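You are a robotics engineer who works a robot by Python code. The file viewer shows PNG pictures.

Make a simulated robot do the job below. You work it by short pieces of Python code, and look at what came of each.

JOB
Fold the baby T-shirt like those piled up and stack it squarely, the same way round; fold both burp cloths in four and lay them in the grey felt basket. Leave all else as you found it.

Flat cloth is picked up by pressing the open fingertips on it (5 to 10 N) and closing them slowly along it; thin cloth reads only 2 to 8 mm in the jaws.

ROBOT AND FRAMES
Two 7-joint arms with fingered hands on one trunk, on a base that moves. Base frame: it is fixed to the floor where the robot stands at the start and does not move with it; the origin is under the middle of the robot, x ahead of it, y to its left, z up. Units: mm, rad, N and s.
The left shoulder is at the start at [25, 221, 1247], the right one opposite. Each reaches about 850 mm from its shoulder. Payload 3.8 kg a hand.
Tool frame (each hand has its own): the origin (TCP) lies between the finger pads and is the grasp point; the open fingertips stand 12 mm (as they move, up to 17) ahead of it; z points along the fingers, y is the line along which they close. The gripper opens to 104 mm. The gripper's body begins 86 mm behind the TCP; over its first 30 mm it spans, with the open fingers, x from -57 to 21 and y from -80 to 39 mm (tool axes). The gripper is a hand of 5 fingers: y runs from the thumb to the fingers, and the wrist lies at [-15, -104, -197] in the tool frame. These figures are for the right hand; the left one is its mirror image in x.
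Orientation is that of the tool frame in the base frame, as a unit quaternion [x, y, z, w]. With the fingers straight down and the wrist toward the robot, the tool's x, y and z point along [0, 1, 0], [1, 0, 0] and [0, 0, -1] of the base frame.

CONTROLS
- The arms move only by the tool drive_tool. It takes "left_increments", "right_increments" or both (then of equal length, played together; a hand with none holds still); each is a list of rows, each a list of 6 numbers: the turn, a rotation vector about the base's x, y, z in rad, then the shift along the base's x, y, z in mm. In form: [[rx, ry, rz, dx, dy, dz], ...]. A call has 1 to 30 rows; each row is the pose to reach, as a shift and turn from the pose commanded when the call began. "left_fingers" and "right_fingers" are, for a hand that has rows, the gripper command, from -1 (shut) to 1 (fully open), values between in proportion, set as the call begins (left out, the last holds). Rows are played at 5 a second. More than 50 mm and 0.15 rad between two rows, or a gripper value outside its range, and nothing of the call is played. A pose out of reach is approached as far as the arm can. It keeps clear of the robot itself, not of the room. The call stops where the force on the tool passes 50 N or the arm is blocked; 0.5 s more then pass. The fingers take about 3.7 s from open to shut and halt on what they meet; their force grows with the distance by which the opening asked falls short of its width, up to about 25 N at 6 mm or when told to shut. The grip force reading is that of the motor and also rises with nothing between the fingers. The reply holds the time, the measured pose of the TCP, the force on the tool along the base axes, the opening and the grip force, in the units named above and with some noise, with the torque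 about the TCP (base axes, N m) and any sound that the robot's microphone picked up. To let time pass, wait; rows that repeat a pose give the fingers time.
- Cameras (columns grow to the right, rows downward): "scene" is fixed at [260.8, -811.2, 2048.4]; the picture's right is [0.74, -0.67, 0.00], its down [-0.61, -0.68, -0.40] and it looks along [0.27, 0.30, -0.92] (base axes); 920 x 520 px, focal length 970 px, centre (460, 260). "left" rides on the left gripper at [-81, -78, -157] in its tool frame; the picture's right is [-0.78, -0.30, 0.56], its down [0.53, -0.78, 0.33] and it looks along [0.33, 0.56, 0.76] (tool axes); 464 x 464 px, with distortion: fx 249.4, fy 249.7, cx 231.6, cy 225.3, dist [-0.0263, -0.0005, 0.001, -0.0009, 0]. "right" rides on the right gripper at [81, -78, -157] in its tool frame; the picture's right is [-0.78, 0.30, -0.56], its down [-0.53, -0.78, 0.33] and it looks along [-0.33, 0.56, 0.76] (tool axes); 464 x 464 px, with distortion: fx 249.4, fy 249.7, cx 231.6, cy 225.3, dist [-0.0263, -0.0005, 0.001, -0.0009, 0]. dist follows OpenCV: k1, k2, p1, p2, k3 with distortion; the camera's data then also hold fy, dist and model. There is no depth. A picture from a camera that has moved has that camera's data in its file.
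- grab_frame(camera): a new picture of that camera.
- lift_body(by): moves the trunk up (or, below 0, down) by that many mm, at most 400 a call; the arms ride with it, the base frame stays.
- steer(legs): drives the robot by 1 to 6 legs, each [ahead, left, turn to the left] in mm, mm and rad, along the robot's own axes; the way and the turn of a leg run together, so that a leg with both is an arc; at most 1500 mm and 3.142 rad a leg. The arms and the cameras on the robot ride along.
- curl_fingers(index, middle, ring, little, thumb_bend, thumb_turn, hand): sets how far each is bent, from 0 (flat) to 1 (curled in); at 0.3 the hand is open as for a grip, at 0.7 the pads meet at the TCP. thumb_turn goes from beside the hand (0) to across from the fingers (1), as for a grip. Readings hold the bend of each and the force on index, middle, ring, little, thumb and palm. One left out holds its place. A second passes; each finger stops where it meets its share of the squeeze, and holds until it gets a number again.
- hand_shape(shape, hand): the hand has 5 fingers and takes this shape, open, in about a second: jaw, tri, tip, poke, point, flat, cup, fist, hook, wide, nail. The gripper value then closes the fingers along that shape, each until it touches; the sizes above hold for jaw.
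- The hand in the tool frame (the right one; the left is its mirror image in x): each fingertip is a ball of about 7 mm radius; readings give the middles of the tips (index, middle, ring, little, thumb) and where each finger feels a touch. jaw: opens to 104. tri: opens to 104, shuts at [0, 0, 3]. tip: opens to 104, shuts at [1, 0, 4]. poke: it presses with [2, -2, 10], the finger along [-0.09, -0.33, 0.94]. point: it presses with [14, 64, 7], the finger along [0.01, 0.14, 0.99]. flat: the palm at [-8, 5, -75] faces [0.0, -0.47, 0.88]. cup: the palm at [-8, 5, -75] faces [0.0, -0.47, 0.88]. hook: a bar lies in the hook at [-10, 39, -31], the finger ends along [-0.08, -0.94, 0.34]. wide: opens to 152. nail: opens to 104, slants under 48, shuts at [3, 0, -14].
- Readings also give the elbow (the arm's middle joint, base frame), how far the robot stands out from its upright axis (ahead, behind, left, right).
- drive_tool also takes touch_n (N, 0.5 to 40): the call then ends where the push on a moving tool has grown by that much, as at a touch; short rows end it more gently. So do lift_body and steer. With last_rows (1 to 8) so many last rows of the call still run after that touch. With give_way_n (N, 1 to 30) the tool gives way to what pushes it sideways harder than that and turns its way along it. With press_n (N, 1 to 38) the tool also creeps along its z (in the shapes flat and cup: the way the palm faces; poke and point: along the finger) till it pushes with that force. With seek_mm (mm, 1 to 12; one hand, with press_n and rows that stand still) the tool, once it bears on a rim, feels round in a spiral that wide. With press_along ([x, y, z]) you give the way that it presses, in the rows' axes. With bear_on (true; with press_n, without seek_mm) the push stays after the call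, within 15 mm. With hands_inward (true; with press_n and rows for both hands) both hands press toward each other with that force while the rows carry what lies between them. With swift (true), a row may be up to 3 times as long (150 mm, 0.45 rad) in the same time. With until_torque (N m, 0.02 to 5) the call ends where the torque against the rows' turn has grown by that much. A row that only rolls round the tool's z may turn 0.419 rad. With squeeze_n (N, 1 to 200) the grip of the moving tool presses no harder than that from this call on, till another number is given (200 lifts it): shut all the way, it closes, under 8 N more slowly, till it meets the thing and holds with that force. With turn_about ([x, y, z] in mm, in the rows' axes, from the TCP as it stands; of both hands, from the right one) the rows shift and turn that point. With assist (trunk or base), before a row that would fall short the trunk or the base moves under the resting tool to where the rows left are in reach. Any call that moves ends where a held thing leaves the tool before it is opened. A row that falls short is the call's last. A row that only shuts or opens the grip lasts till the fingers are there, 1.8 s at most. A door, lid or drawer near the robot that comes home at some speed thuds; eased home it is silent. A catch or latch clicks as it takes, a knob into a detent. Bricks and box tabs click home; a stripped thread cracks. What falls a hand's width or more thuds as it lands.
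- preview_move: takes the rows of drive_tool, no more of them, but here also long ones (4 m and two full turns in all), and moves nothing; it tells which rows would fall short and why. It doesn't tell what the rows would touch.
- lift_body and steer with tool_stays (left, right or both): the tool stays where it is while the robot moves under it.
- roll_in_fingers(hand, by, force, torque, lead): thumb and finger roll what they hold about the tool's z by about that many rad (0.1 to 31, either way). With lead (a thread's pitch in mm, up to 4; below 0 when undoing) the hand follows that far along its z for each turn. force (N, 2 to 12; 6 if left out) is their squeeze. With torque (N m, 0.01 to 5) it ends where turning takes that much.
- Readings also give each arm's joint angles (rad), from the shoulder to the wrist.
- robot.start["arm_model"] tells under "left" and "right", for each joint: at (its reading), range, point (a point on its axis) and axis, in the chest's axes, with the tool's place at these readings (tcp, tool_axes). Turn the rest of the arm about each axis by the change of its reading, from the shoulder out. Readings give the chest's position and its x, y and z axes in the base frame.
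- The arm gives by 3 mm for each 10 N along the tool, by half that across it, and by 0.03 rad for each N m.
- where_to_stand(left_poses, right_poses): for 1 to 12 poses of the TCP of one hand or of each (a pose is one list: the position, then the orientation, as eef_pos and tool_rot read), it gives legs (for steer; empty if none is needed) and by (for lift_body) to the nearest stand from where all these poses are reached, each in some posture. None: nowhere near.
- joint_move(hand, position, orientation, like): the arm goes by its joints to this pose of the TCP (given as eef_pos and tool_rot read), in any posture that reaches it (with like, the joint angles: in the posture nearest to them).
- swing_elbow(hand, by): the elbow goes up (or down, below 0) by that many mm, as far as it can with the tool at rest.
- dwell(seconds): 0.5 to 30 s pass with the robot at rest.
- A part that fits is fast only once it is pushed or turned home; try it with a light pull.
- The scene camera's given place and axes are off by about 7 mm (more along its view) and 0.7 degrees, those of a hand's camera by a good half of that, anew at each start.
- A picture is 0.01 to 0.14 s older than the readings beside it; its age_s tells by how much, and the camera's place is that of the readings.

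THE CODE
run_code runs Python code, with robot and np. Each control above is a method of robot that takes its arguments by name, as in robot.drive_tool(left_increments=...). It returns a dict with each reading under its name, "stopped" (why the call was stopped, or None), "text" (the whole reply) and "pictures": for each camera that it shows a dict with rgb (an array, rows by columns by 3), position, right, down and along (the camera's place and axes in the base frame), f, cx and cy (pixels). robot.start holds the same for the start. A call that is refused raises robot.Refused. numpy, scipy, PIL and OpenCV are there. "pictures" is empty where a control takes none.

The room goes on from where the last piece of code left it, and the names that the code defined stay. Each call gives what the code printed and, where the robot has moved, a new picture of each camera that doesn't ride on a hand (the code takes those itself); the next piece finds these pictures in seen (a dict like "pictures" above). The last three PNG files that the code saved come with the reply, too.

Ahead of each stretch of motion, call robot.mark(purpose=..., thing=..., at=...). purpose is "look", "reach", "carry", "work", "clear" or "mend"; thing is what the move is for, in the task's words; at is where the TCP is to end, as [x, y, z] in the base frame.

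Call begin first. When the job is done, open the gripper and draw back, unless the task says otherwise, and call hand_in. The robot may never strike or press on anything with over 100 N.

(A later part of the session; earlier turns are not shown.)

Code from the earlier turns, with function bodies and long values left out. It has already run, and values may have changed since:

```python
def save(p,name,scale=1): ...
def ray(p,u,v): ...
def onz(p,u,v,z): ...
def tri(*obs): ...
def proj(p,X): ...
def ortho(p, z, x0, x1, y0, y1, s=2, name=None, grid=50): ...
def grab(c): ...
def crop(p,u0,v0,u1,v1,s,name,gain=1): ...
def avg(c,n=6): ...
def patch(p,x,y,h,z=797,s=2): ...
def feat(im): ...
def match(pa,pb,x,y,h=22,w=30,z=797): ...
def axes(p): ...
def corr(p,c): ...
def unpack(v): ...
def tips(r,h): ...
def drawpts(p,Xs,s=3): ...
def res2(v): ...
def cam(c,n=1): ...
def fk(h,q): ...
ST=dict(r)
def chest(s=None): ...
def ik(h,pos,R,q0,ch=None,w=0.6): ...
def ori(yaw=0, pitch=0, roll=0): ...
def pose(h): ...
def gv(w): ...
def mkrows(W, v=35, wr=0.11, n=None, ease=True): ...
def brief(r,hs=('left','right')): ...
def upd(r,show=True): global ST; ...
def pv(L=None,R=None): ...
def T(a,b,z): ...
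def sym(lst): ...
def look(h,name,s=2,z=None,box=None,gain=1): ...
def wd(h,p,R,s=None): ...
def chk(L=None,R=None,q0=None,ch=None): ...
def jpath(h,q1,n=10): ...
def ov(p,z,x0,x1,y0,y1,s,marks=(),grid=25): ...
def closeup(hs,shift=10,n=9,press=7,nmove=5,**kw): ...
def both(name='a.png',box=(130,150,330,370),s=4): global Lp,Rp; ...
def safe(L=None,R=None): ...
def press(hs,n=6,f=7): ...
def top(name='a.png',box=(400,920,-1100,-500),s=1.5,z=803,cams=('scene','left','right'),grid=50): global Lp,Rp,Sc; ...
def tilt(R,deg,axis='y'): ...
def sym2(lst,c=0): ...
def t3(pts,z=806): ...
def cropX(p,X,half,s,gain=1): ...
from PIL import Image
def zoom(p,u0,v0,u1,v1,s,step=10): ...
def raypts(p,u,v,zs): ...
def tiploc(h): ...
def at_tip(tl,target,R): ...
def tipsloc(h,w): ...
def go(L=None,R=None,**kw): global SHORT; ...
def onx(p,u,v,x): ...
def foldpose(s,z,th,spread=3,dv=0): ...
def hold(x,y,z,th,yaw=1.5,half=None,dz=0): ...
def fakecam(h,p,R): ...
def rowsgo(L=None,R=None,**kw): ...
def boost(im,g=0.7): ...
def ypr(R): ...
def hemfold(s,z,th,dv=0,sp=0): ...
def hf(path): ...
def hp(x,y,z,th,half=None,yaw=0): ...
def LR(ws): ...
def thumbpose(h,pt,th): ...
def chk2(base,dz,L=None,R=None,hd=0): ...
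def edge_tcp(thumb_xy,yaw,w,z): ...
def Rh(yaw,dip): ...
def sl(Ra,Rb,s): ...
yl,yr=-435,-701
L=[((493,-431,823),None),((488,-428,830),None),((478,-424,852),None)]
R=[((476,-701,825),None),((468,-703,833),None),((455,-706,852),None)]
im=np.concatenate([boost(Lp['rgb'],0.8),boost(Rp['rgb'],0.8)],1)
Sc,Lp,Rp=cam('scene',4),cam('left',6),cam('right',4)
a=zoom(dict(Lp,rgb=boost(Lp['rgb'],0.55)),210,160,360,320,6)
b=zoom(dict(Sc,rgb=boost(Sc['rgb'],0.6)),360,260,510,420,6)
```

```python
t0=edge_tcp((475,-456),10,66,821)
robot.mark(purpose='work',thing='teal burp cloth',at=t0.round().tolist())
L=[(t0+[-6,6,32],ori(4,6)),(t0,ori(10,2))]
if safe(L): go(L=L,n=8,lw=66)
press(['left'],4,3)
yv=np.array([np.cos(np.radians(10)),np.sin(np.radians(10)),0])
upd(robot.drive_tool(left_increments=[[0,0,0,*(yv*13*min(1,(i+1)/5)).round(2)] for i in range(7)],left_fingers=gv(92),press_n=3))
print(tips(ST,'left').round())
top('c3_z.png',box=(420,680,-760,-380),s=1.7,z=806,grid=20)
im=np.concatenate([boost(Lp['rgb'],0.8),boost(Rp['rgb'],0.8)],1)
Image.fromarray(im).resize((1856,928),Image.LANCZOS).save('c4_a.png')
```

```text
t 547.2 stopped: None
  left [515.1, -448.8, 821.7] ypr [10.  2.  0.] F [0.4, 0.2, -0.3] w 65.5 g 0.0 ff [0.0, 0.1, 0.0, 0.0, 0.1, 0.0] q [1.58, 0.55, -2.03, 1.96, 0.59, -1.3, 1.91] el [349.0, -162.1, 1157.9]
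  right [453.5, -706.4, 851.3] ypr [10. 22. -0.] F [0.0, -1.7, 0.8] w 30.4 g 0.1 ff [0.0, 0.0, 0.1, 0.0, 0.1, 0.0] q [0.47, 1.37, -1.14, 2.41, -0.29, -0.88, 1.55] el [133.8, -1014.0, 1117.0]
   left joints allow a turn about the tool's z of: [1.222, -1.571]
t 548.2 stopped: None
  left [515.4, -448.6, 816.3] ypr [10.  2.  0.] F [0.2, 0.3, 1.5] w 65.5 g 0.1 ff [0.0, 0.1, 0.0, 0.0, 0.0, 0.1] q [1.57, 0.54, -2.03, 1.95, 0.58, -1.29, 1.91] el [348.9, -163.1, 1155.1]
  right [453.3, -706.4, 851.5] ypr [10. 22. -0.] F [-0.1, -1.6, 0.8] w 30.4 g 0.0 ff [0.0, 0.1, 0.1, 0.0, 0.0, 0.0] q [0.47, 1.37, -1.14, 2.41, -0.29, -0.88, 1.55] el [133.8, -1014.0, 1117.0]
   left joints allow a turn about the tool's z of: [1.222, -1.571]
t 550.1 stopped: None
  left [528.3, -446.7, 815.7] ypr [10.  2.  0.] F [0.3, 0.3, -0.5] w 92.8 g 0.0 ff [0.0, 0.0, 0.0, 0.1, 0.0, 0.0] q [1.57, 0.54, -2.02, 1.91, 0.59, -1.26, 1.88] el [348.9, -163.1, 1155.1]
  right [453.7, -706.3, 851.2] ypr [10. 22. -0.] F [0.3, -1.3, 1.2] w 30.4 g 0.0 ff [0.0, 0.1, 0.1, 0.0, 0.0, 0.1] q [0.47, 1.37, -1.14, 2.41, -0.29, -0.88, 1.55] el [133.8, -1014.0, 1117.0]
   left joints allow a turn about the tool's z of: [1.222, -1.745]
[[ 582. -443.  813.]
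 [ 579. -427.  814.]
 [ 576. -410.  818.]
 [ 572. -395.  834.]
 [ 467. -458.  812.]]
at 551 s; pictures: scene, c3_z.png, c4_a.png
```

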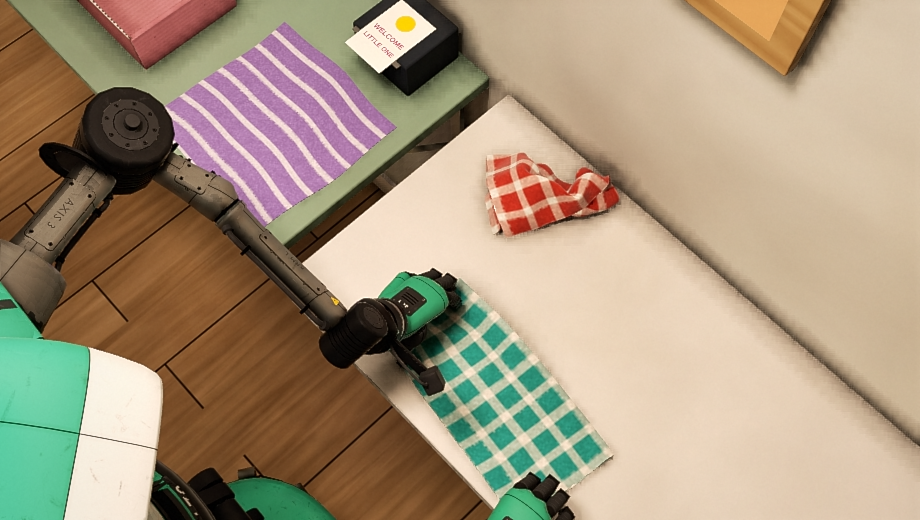

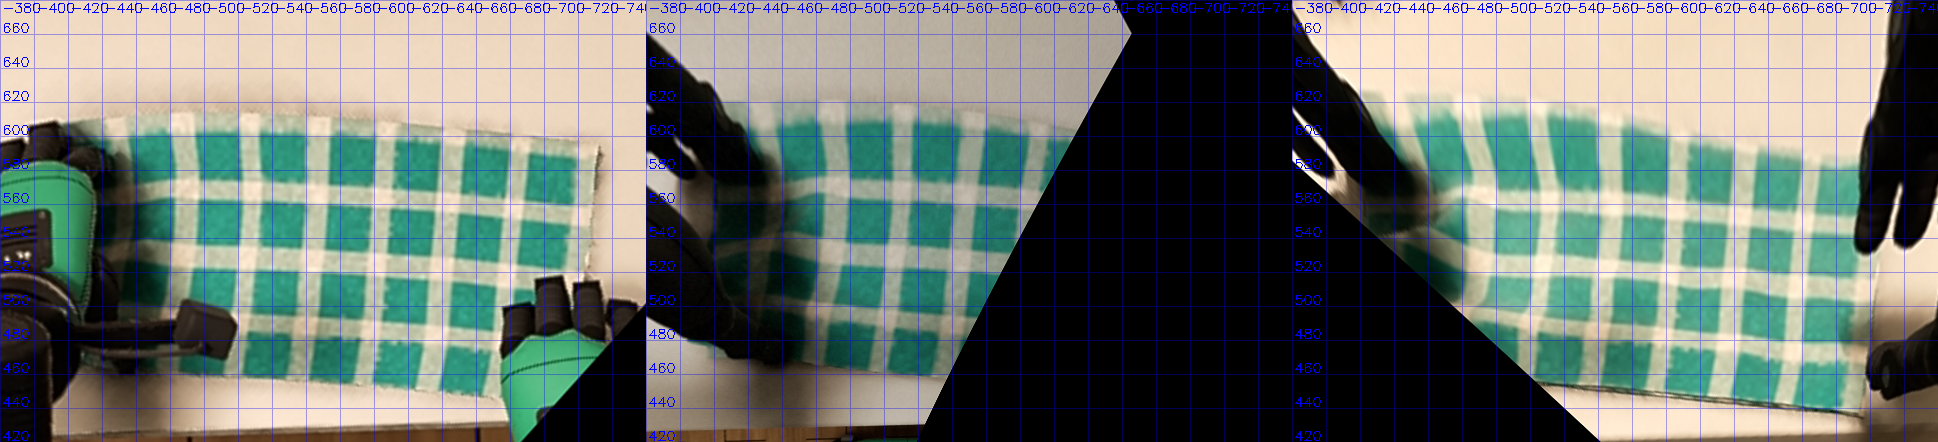

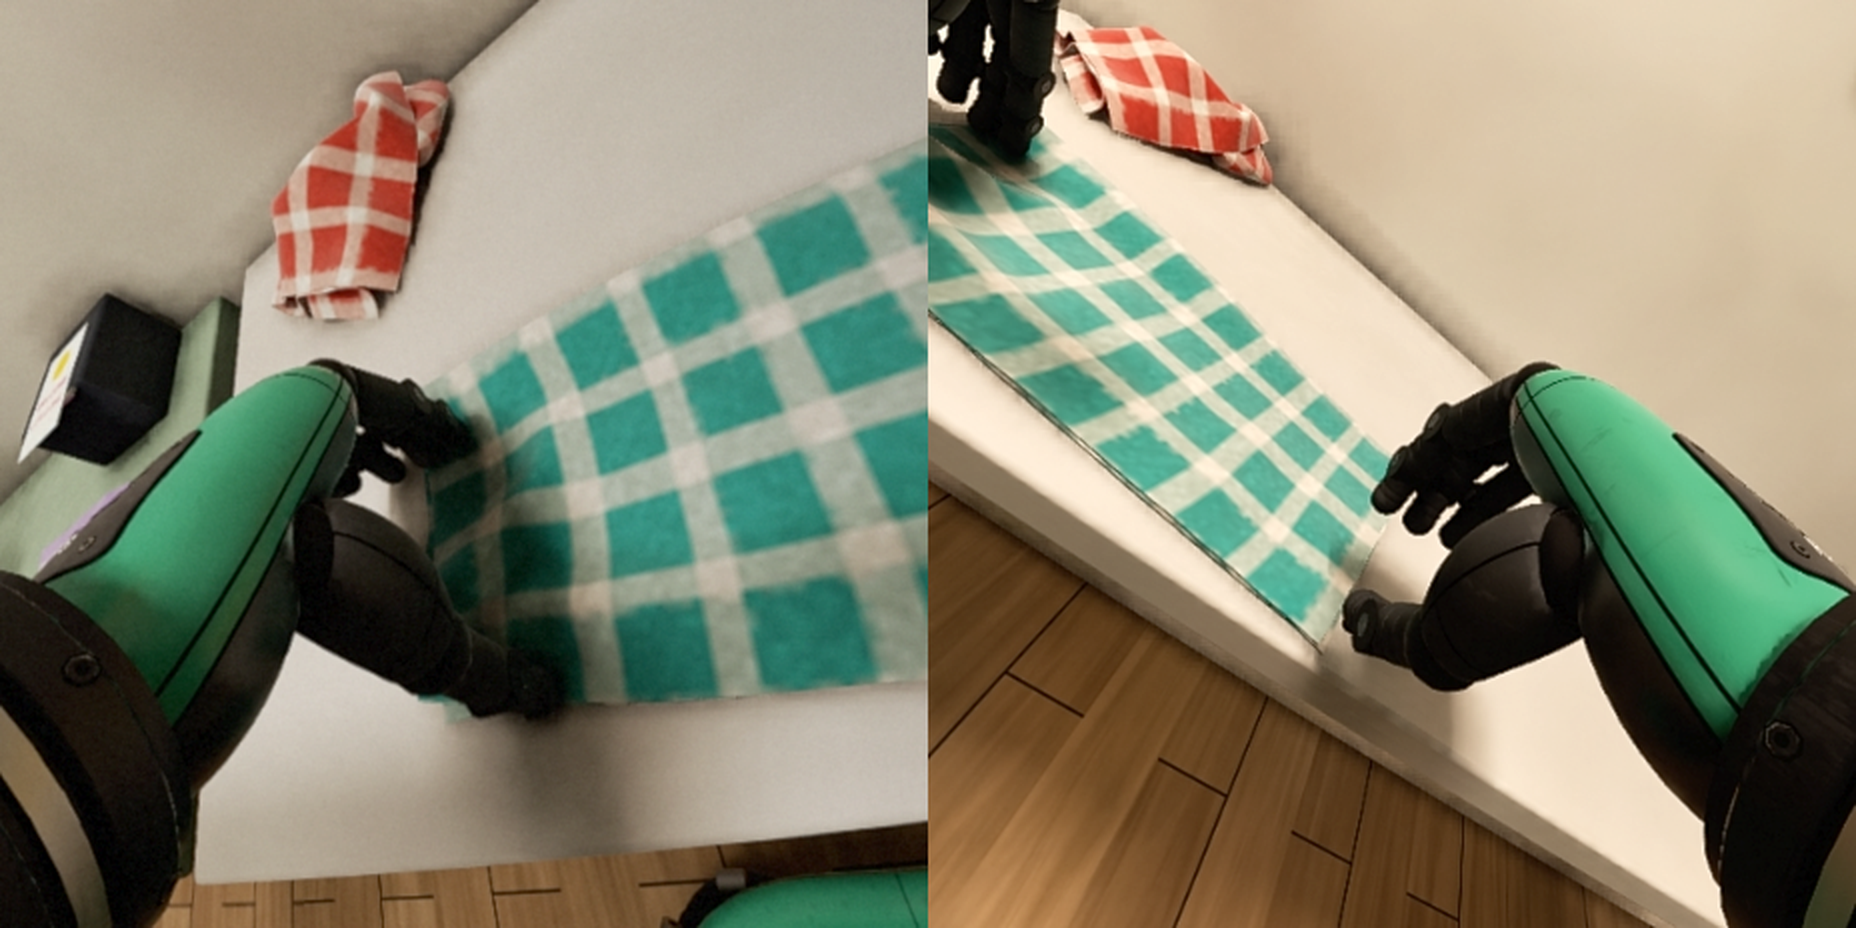

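```python
pl,Rl=pose('left');pr,Rr=pose('right')
tl=np.array([463,-697.5,823]); tr=np.array([569,-708,823])
RLf=ori(-87,-2); RRf=ori(82,4)
L=[(pl+[0,0,28],Rl),((510,-530,880),ori(-30,0)),((475,-650,870),ori(-72,-2)),(tl+[0,2,16],RLf),(tl,RLf)]
R=[(pr+[15,-8,12],ori(18,20)),((535,-740,875),ori(52,10)),((566,-722,858),ori(78,4)),(tr+[0,-1,14],RRf),(tr,RRf)]
robot.mark(purpose='reach',thing='teal burp cloth',at=tl.tolist())
if safe(L,R): go(L=L,R=R,n=20,lw=42,rw=42)
print(tips(ST,'left').round(),tips(ST,'right').round())
top('c4_b.png',box=(420,660,-780,-390),s=1.7,z=804,grid=20)
im=np.concatenate([boost(Lp['rgb'],0.7),boost(Rp['rgb'],0.7)],1)
Image.fromarray(im).resize((1856,928),Image.LANCZOS).save('c4_c.png')
```

```text
t 555.7 stopped: None
  left [462.2, -697.7, 822.3] ypr [-87.  -2.  -1.] F [0.2, 0.2, -0.2] w 42.1 g 0.0 ff [0.1, 0.0, 0.1, 0.0, 0.0, 0.0] q [1.54, 0.04, -1.92, 1.36, 1.69, -0.6, -0.27] el [378.0, -307.8, 1144.0]
  right [568.6, -707.7, 823.7] ypr [82.  4.  0.] F [0.0, -0.2, 0.4] w 41.1 g 0.0 ff [0.1, 0.1, 0.0, 0.1, 0.1, 0.0] q [1.07, 0.88, -1.21, 1.37, 1.91, -1.05, -1.22] el [266.9, -942.1, 1083.9]
   left joints allow a turn about the tool's z of: [0.873, 0.0] | right joints allow a turn about the tool's z of: [1.745, -1.92]
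[[ 458. -726.  817.]
 [ 474. -725.  817.]
 [ 491. -725.  821.]
 [ 506. -726.  833.]
 [ 461. -669.  821.]] [[ 566. -679.  822.]
 [ 583. -681.  822.]
 [ 600. -684.  825.]
 [ 615. -685.  838.]
 [ 565. -736.  819.]]
at 556 s; pictures: scene, c4_b.png, c4_c.png
```

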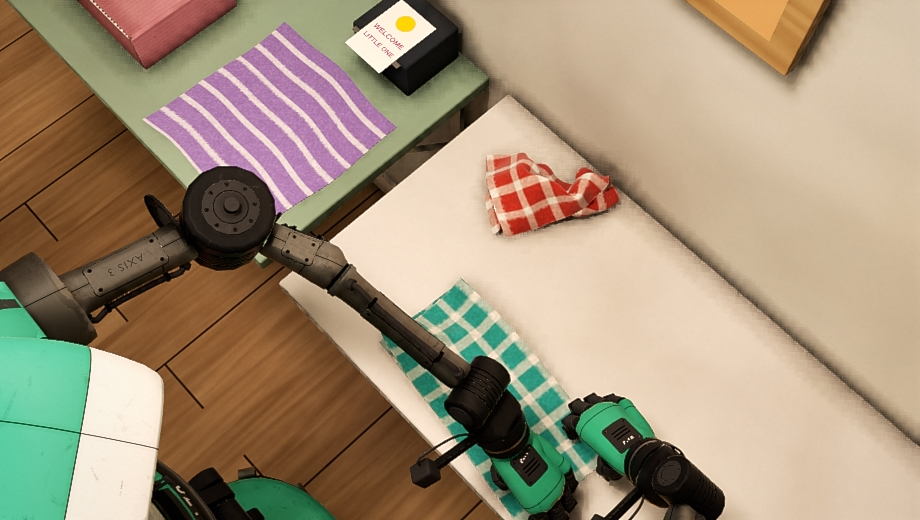

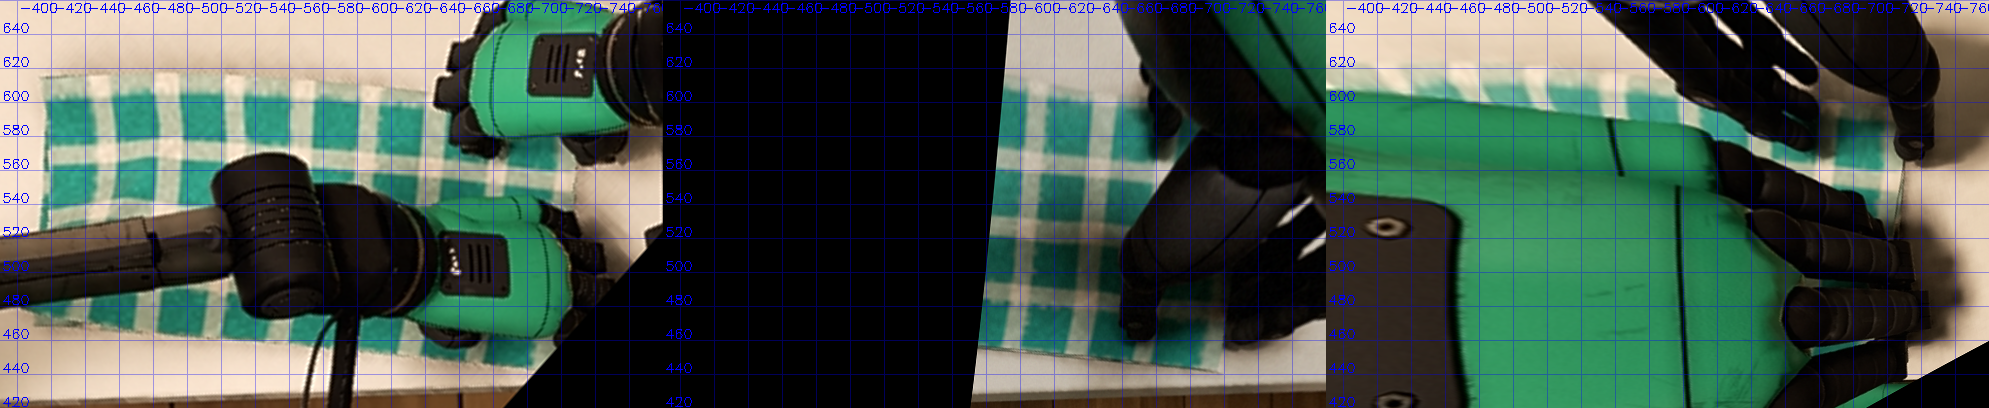

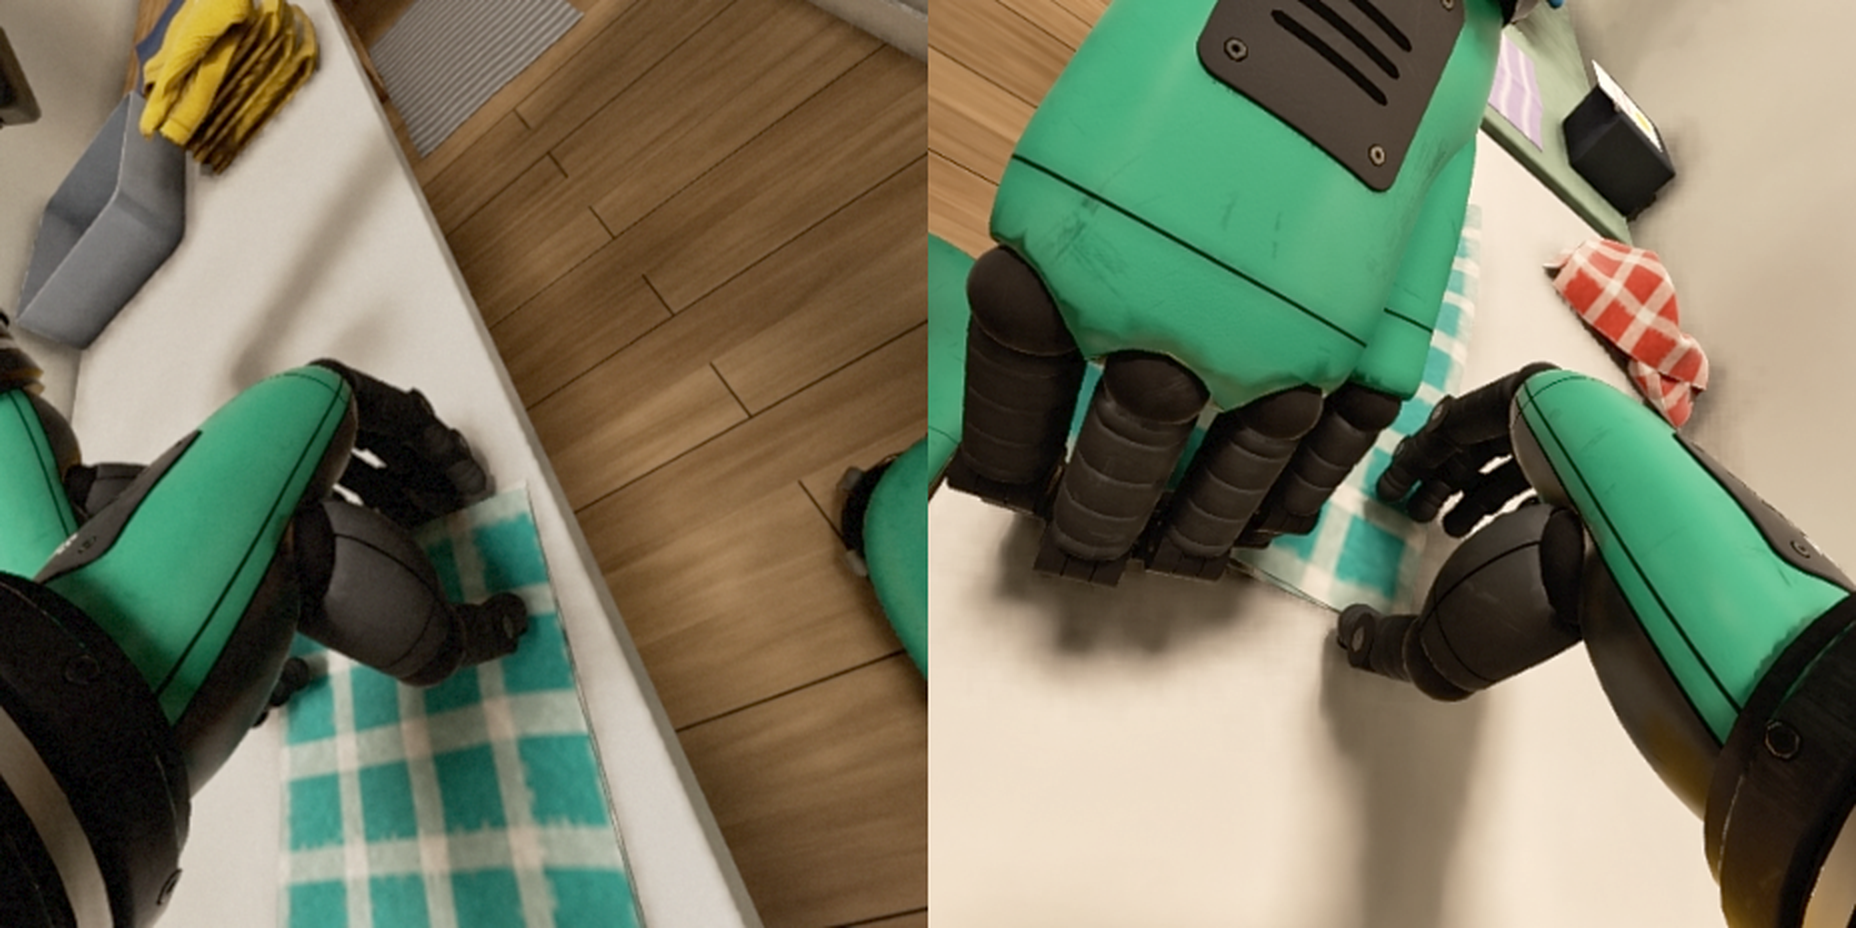

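```python
press(['left','right'],5,6)
closeup(['left','right'],shift={'left':-17,'right':17},n=10,press=6,nmove=7)
print(tiploc('left').round(1),tiploc('right').round(1))
Lp,Rp=cam('left',2),cam('right',2)
im=np.concatenate([boost(Lp['rgb'],0.6),boost(Rp['rgb'],0.6)],1)
Image.fromarray(im).resize((1856,928),Image.LANCZOS).save('c4_d.png')
```

```text
t 557.2 stopped: None
  left [462.5, -697.6, 815.1] ypr [-87.  -2.  -0.] F [0.3, -0.4, 6.1] w 42.6 g 0.1 ff [0.0, 0.0, 0.1, 0.0, 0.0, 0.0] q [1.52, 0.04, -1.92, 1.34, 1.68, -0.59, -0.28] el [377.1, -308.1, 1138.1]
  right [568.7, -706.7, 814.7] ypr [82.  4.  0.] F [0.0, -1.5, 6.5] w 42.1 g 0.0 ff [0.0, 0.1, 0.0, 0.0, 6.0, 0.1] q [1.05, 0.87, -1.21, 1.35, 1.91, -1.04, -1.23] el [267.9, -939.0, 1080.0]
   left joints allow a turn about the tool's z of: [0.873, 0.0] | right joints allow a turn about the tool's z of: [1.745, -1.92]
t 559.9 stopped: None
  left [462.1, -680.2, 815.3] ypr [-87.  -1.   0.] F [0.9, 0.2, 5.8] w 0.0 g 25.1 ff [0.0, 0.0, 0.0, 0.0, 0.0, 0.1] q [1.53, 0.09, -1.93, 1.41, 1.66, -0.58, -0.27] el [378.0, -290.8, 1141.0]
  right [571.4, -690.1, 813.8] ypr [82.  4.  0.] F [-0.3, -1.0, 3.9] w 0.0 g 24.7 ff [0.0, 0.0, 0.1, 0.1, 0.1, 0.1] q [1.06, 0.84, -1.22, 1.35, 1.88, -1.02, -1.2] el [274.1, -931.9, 1077.0]
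   left joints allow a turn about the tool's z of: [1.047, 0.0] | right joints allow a turn about the tool's z of: [1.745, -1.92]
[[ -7.1   5.4   4.7]
 [ 11.    7.    4.3]
 [ 28.4   1.4   1.7]
 [ 42.7   2.1 -12.4]
 [  0.4  -8.    2.9]] [[  6.9   0.6   2.7]
 [-10.   -2.2   2.9]
 [-28.1  -0.8  -0.1]
 [-42.2   1.9 -11.8]
 [ -1.   -2.1   2.1]]
at 560 s; pictures: scene, c4_d.png
```

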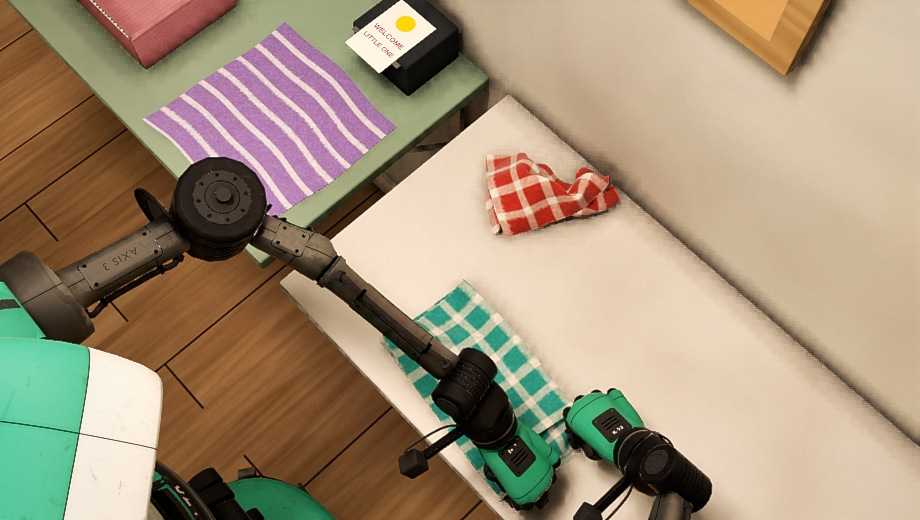

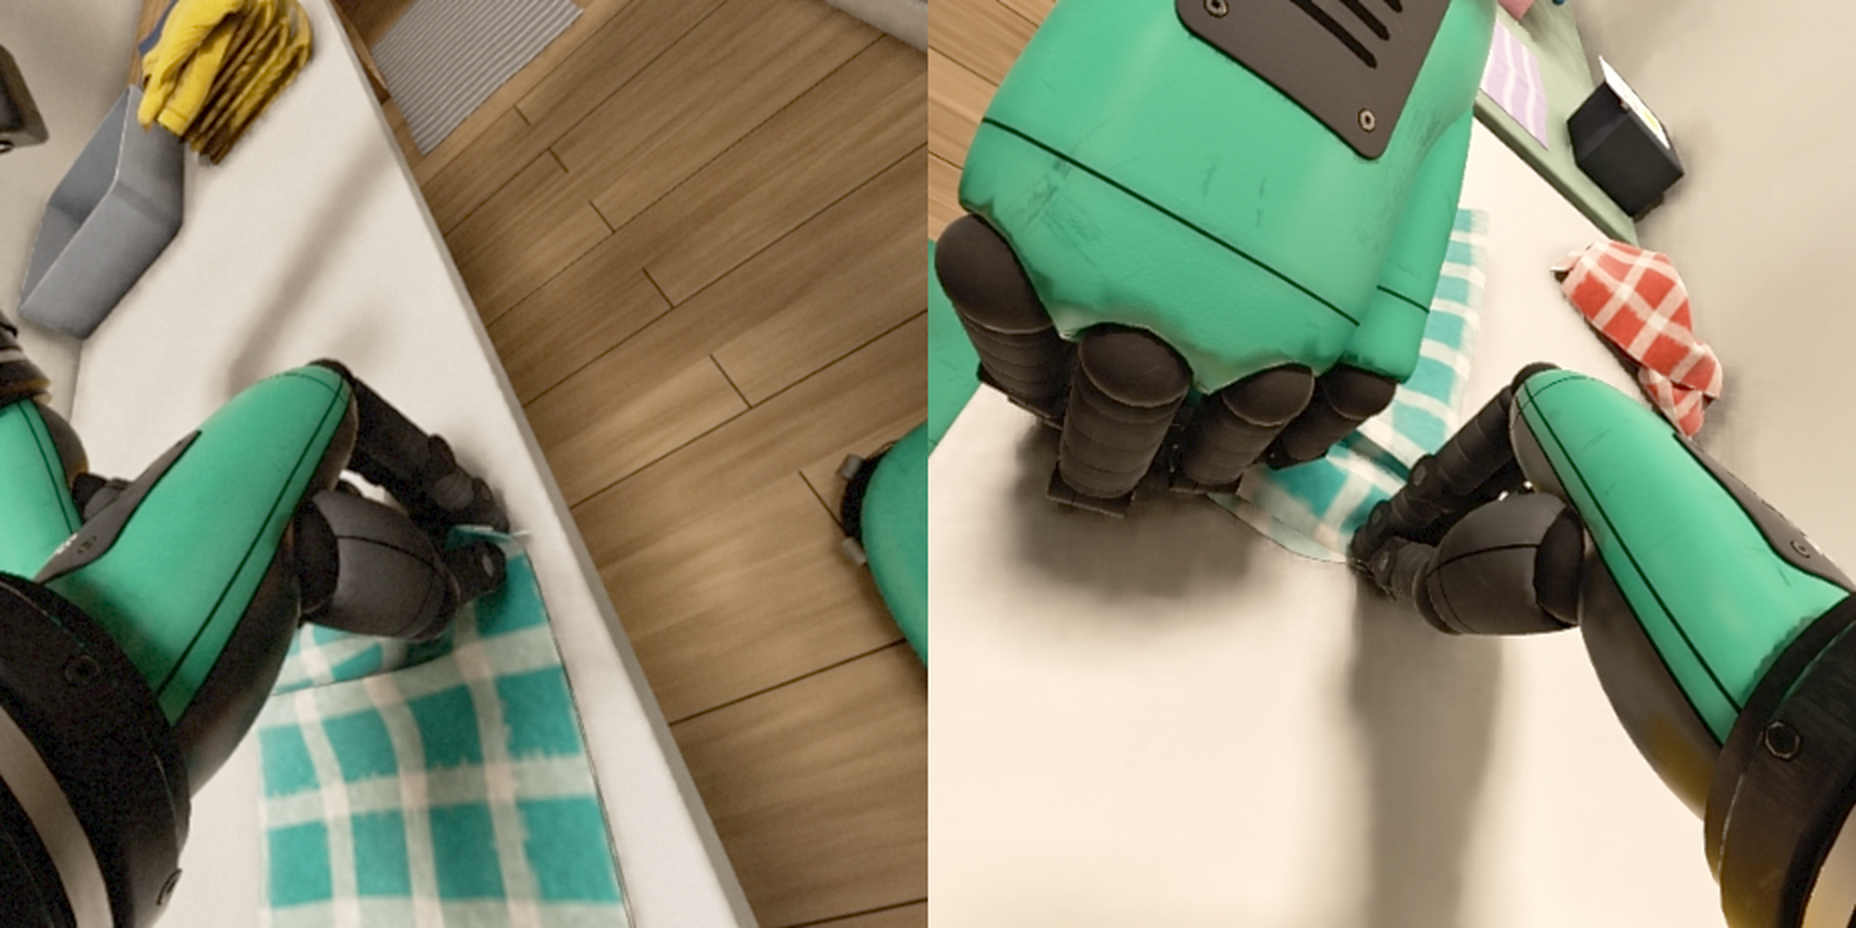

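```python
robot.mark(purpose='work',thing='teal burp cloth',at=[488,-445,826])
pl,Rl=pose('left');pr,Rr=pose('right')
go(L=[(pl+[1,8,18],None),(pl+[2,14,45],None)],R=[(pr+[0,6,18],None),(pr+[1,14,45],None)],n=6)
print(tiploc('left').round(1),tiploc('right').round(1))
Lp,Rp=cam('left',2),cam('right',2)
im=np.concatenate([boost(Lp['rgb'],0.6),boost(Rp['rgb'],0.6)],1)
Image.fromarray(im).resize((1856,928),Image.LANCZOS).save('c4_e.png')
```

```text
t 561.7 stopped: None
  left [464.4, -666.2, 857.0] ypr [-87.  -2.  -0.] F [0.0, 0.0, -0.4] w 0.0 g 24.7 ff [0.1, 0.0, 0.0, 0.0, 0.1, 0.0] q [1.6, 0.17, -1.88, 1.51, 1.67, -0.64, -0.24] el [380.1, -268.9, 1164.0]
  right [572.2, -676.0, 856.8] ypr [82.  4.  0.] F [0.1, -0.4, -0.2] w 0.0 g 3.4 ff [0.0, 0.1, 0.0, 0.1, 0.0, 0.1] q [1.11, 0.86, -1.19, 1.44, 1.86, -1.07, -1.09] el [277.2, -936.1, 1090.2]
   left joints allow a turn about the tool's z of: [1.222, -0.175] | right joints allow a turn about the tool's z of: [1.745, -2.094]
[[ -8.4   5.1   4.9]
 [ 10.7   4.9   4.1]
 [ 27.9  -0.6   0.5]
 [ 42.7   2.1 -12.4]
 [  0.4  -6.    1.5]] [[  6.5   3.9   3.1]
 [-12.    1.7   4.2]
 [-27.8   4.3  -0.2]
 [-43.3   5.2 -12.1]
 [ -0.8  -4.3   1.7]]
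at 562 s; pictures: scene, c4_e.png
```

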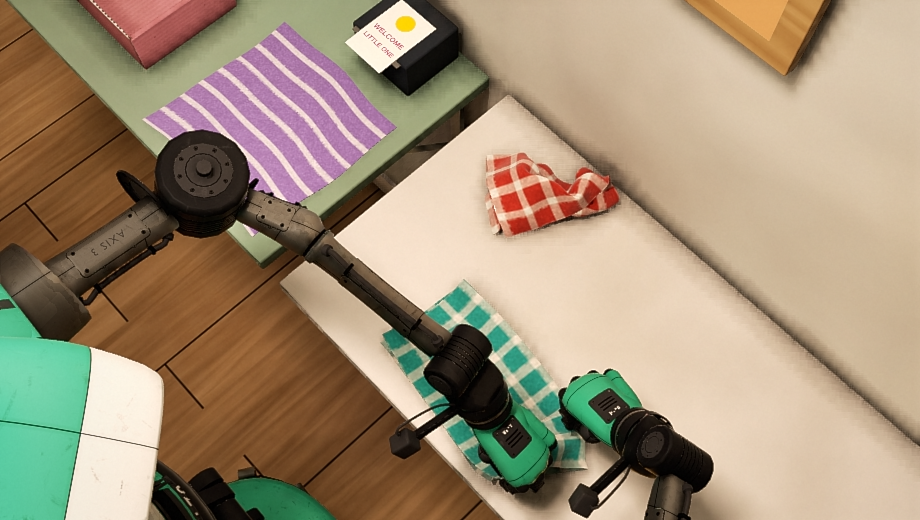

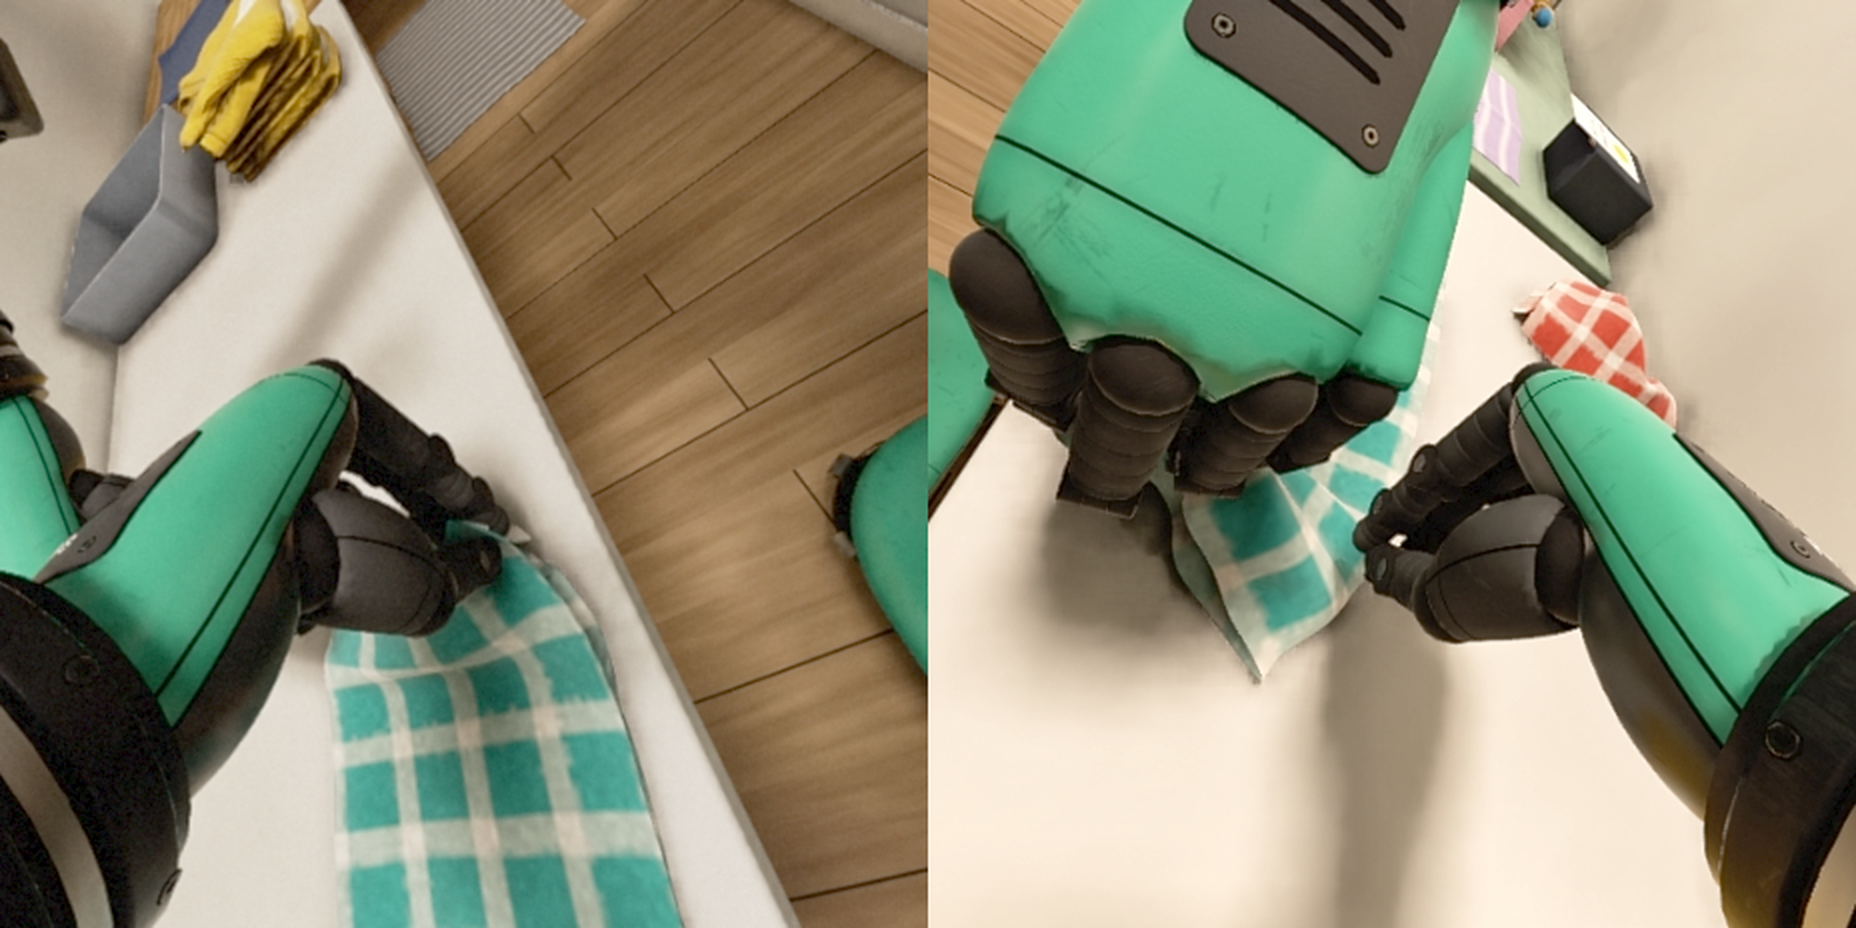

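```python
Sc,Lp,Rp=cam('scene',4),cam('left',4),cam('right',6)
a=zoom(dict(Rp,rgb=boost(Rp['rgb'],0.6)),90,200,250,360,6); b=zoom(dict(Sc,rgb=boost(Sc['rgb'],0.6)),470,350,630,510,6)
Image.fromarray(np.hstack([a,b])).save('c4_f.png')
Image.fromarray(zoom(dict(Lp,rgb=boost(Lp['rgb'],0.6)),140,230,340,400,5)).save('c4_g.png')
print(tri((Rp,165,340),(Sc,585,467)))
print(Rp['position'])
```

```text
(array([ 558.4, -720.6,  798.3]), [2.1, 2.1])
[ 481.7453 -750.0524 1008.7084]
at 562 s; pictures: c4_f.png, c4_g.png
```

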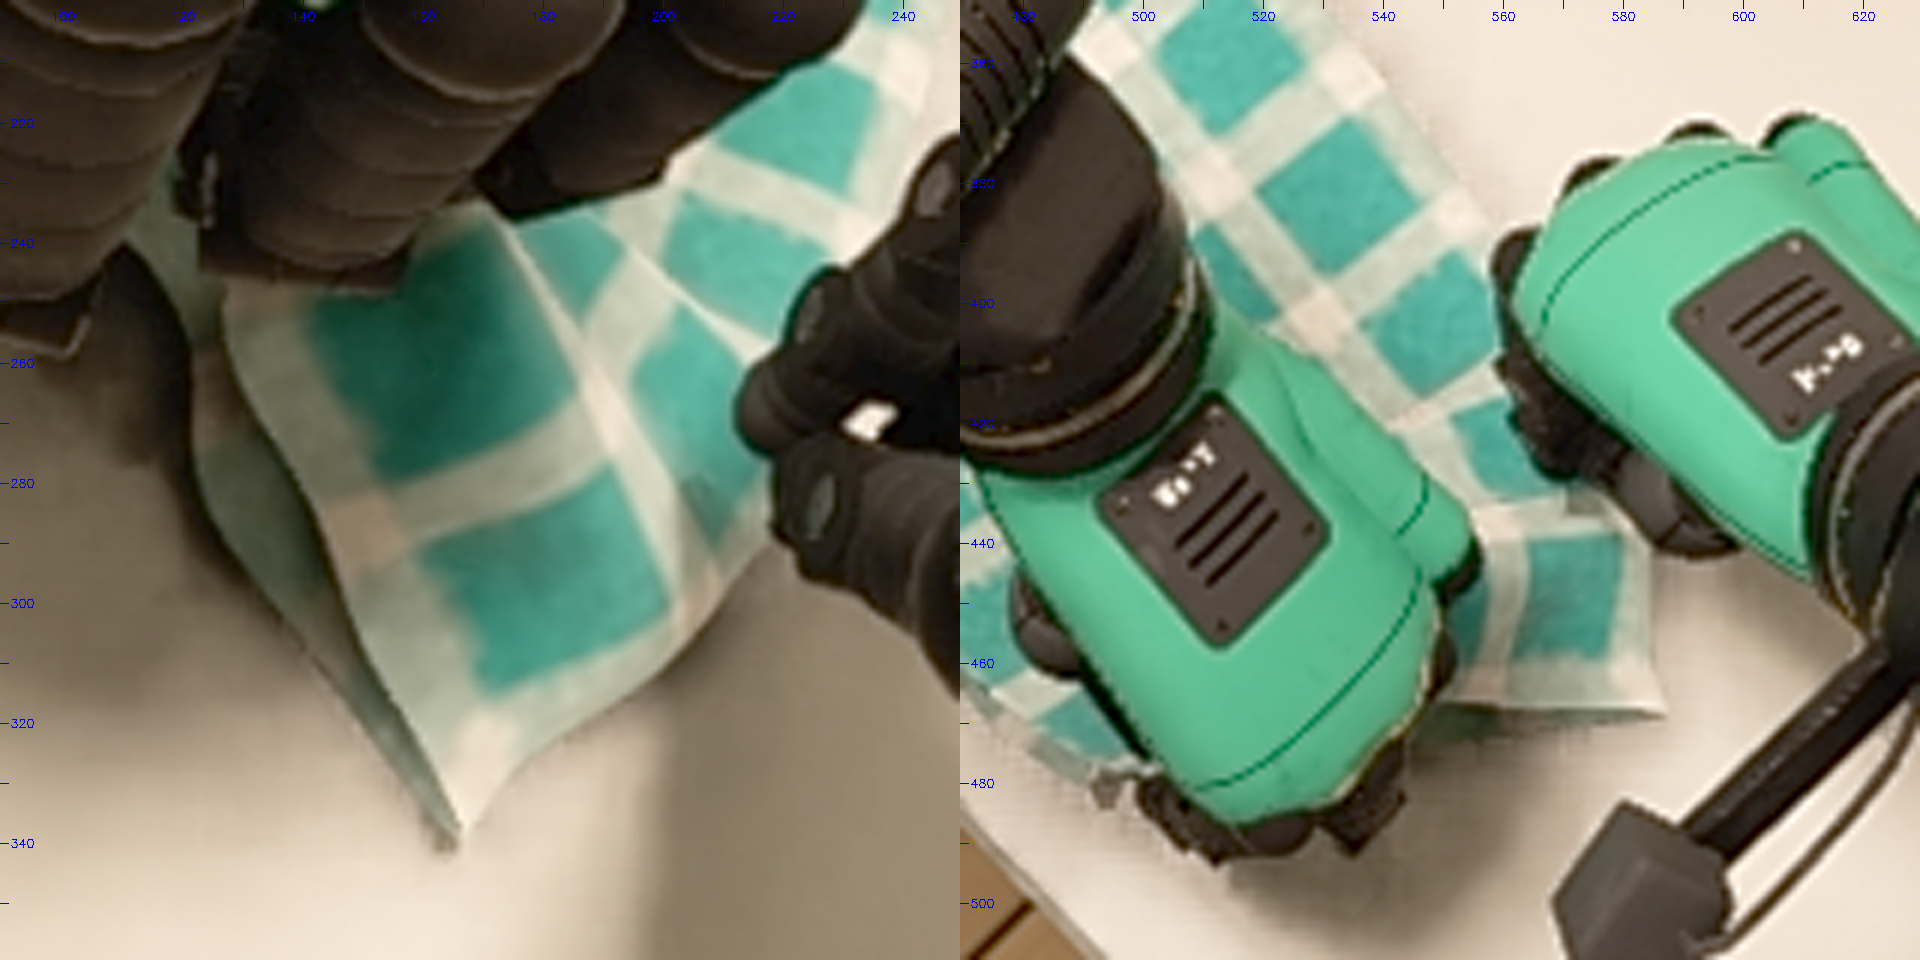

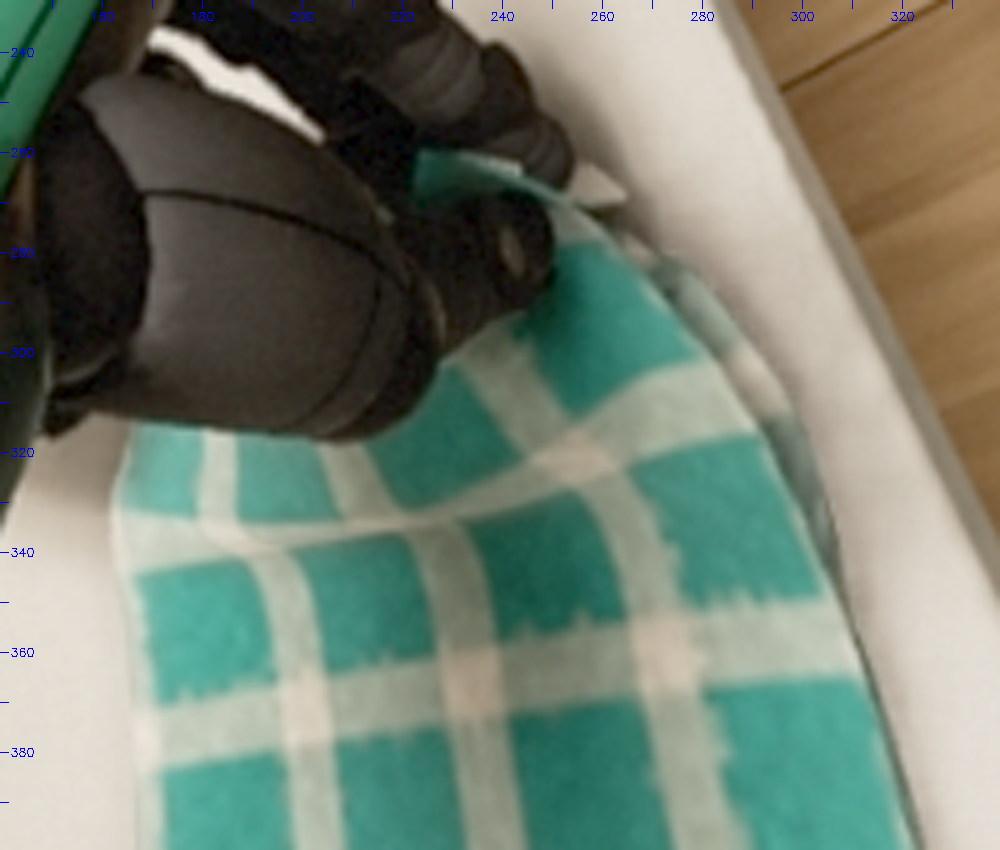

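```python
print('top edge @stripe1',tri((Rp,144,291),(Sc,558,467)))
print('low edge',tri((Rp,129,296),(Sc,553,472)))
print('cross (1,1)',tri((Rp,190,268),(Sc,561,437)))
print('cross (fold,1)',tri((Rp,205,298),(Sc,581,436)))
print('edge stripe1 centre',tri((Rp,151,286),(Sc,558,463)))
print([onz(Rp,127,252,z).round() for z in (830,845,860)])
print(tips(ST,'left').round())
```

```text
top edge @stripe1 (array([ 525.9, -697.4,  821.7]), [0.6, 0.6])
low edge (array([ 524.3, -694.4,  784.2]), [0.9, 0.9])
cross (1,1) (array([ 552.3, -673.3,  834. ]), [1.3, 1.3])
cross (fold,1) (array([ 575.8, -688.2,  822.2]), [0.8, 0.8])
edge stripe1 centre (array([ 528. , -694.3,  828.1]), [0.6, 0.6])
[array([ 503., -677.,  830.]), array([ 501., -683.,  845.]), array([ 499., -690.,  860.])]
[[ 456. -672.  852.]
 [ 475. -670.  853.]
 [ 492. -664.  856.]
 [ 507. -666.  869.]
 [ 464. -660.  856.]]
at 562 s; pictures: none, as the robot has not moved
```

```python
robot.mark(purpose='mend',thing='teal burp cloth',at=[568,-703,840])
L=[((463,-676,835),None),((462,-684,819),None)]
R=[((572,-692,858),ori(82,1)),((569,-704,846),ori(82,-2))]
go(L=L,R=R,n=8,rw=42)
print(tips(ST,'right').round())
top('c4_h.png',box=(420,660,-780,-560),s=2.6,z=805,grid=20)
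Image.fromarray(zoom(dict(Rp,rgb=boost(Rp['rgb'],0.6)),90,190,290,360,6)).save('c4_i.png')
```

```text
t 563.8 stopped: None
  left [461.3, -683.7, 819.7] ypr [-87.  -2.  -0.] F [0.3, 0.3, 1.3] w 0.0 g 25.3 ff [0.1, 0.0, 0.0, 0.0, 0.1, 0.1] q [1.53, 0.09, -1.92, 1.41, 1.65, -0.59, -0.26] el [377.9, -293.0, 1142.1]
  right [568.6, -704.1, 846.4] ypr [82. -2. -0.] F [0.2, 0.2, 0.2] w 41.6 g 0.0 ff [0.1, 0.1, 0.1, 0.0, 0.1, 0.0] q [1.13, 0.88, -1.22, 1.44, 1.78, -1.11, -1.07] el [275.0, -940.9, 1095.1]
   left joints allow a turn about the tool's z of: [1.047, 0.0] | right joints allow a turn about the tool's z of: [1.745, -2.094]
[[ 567. -676.  841.]
 [ 583. -677.  841.]
 [ 600. -680.  845.]
 [ 615. -679.  858.]
 [ 565. -733.  844.]]
at 564 s; pictures: scene, c4_h.png, c4_i.png
```

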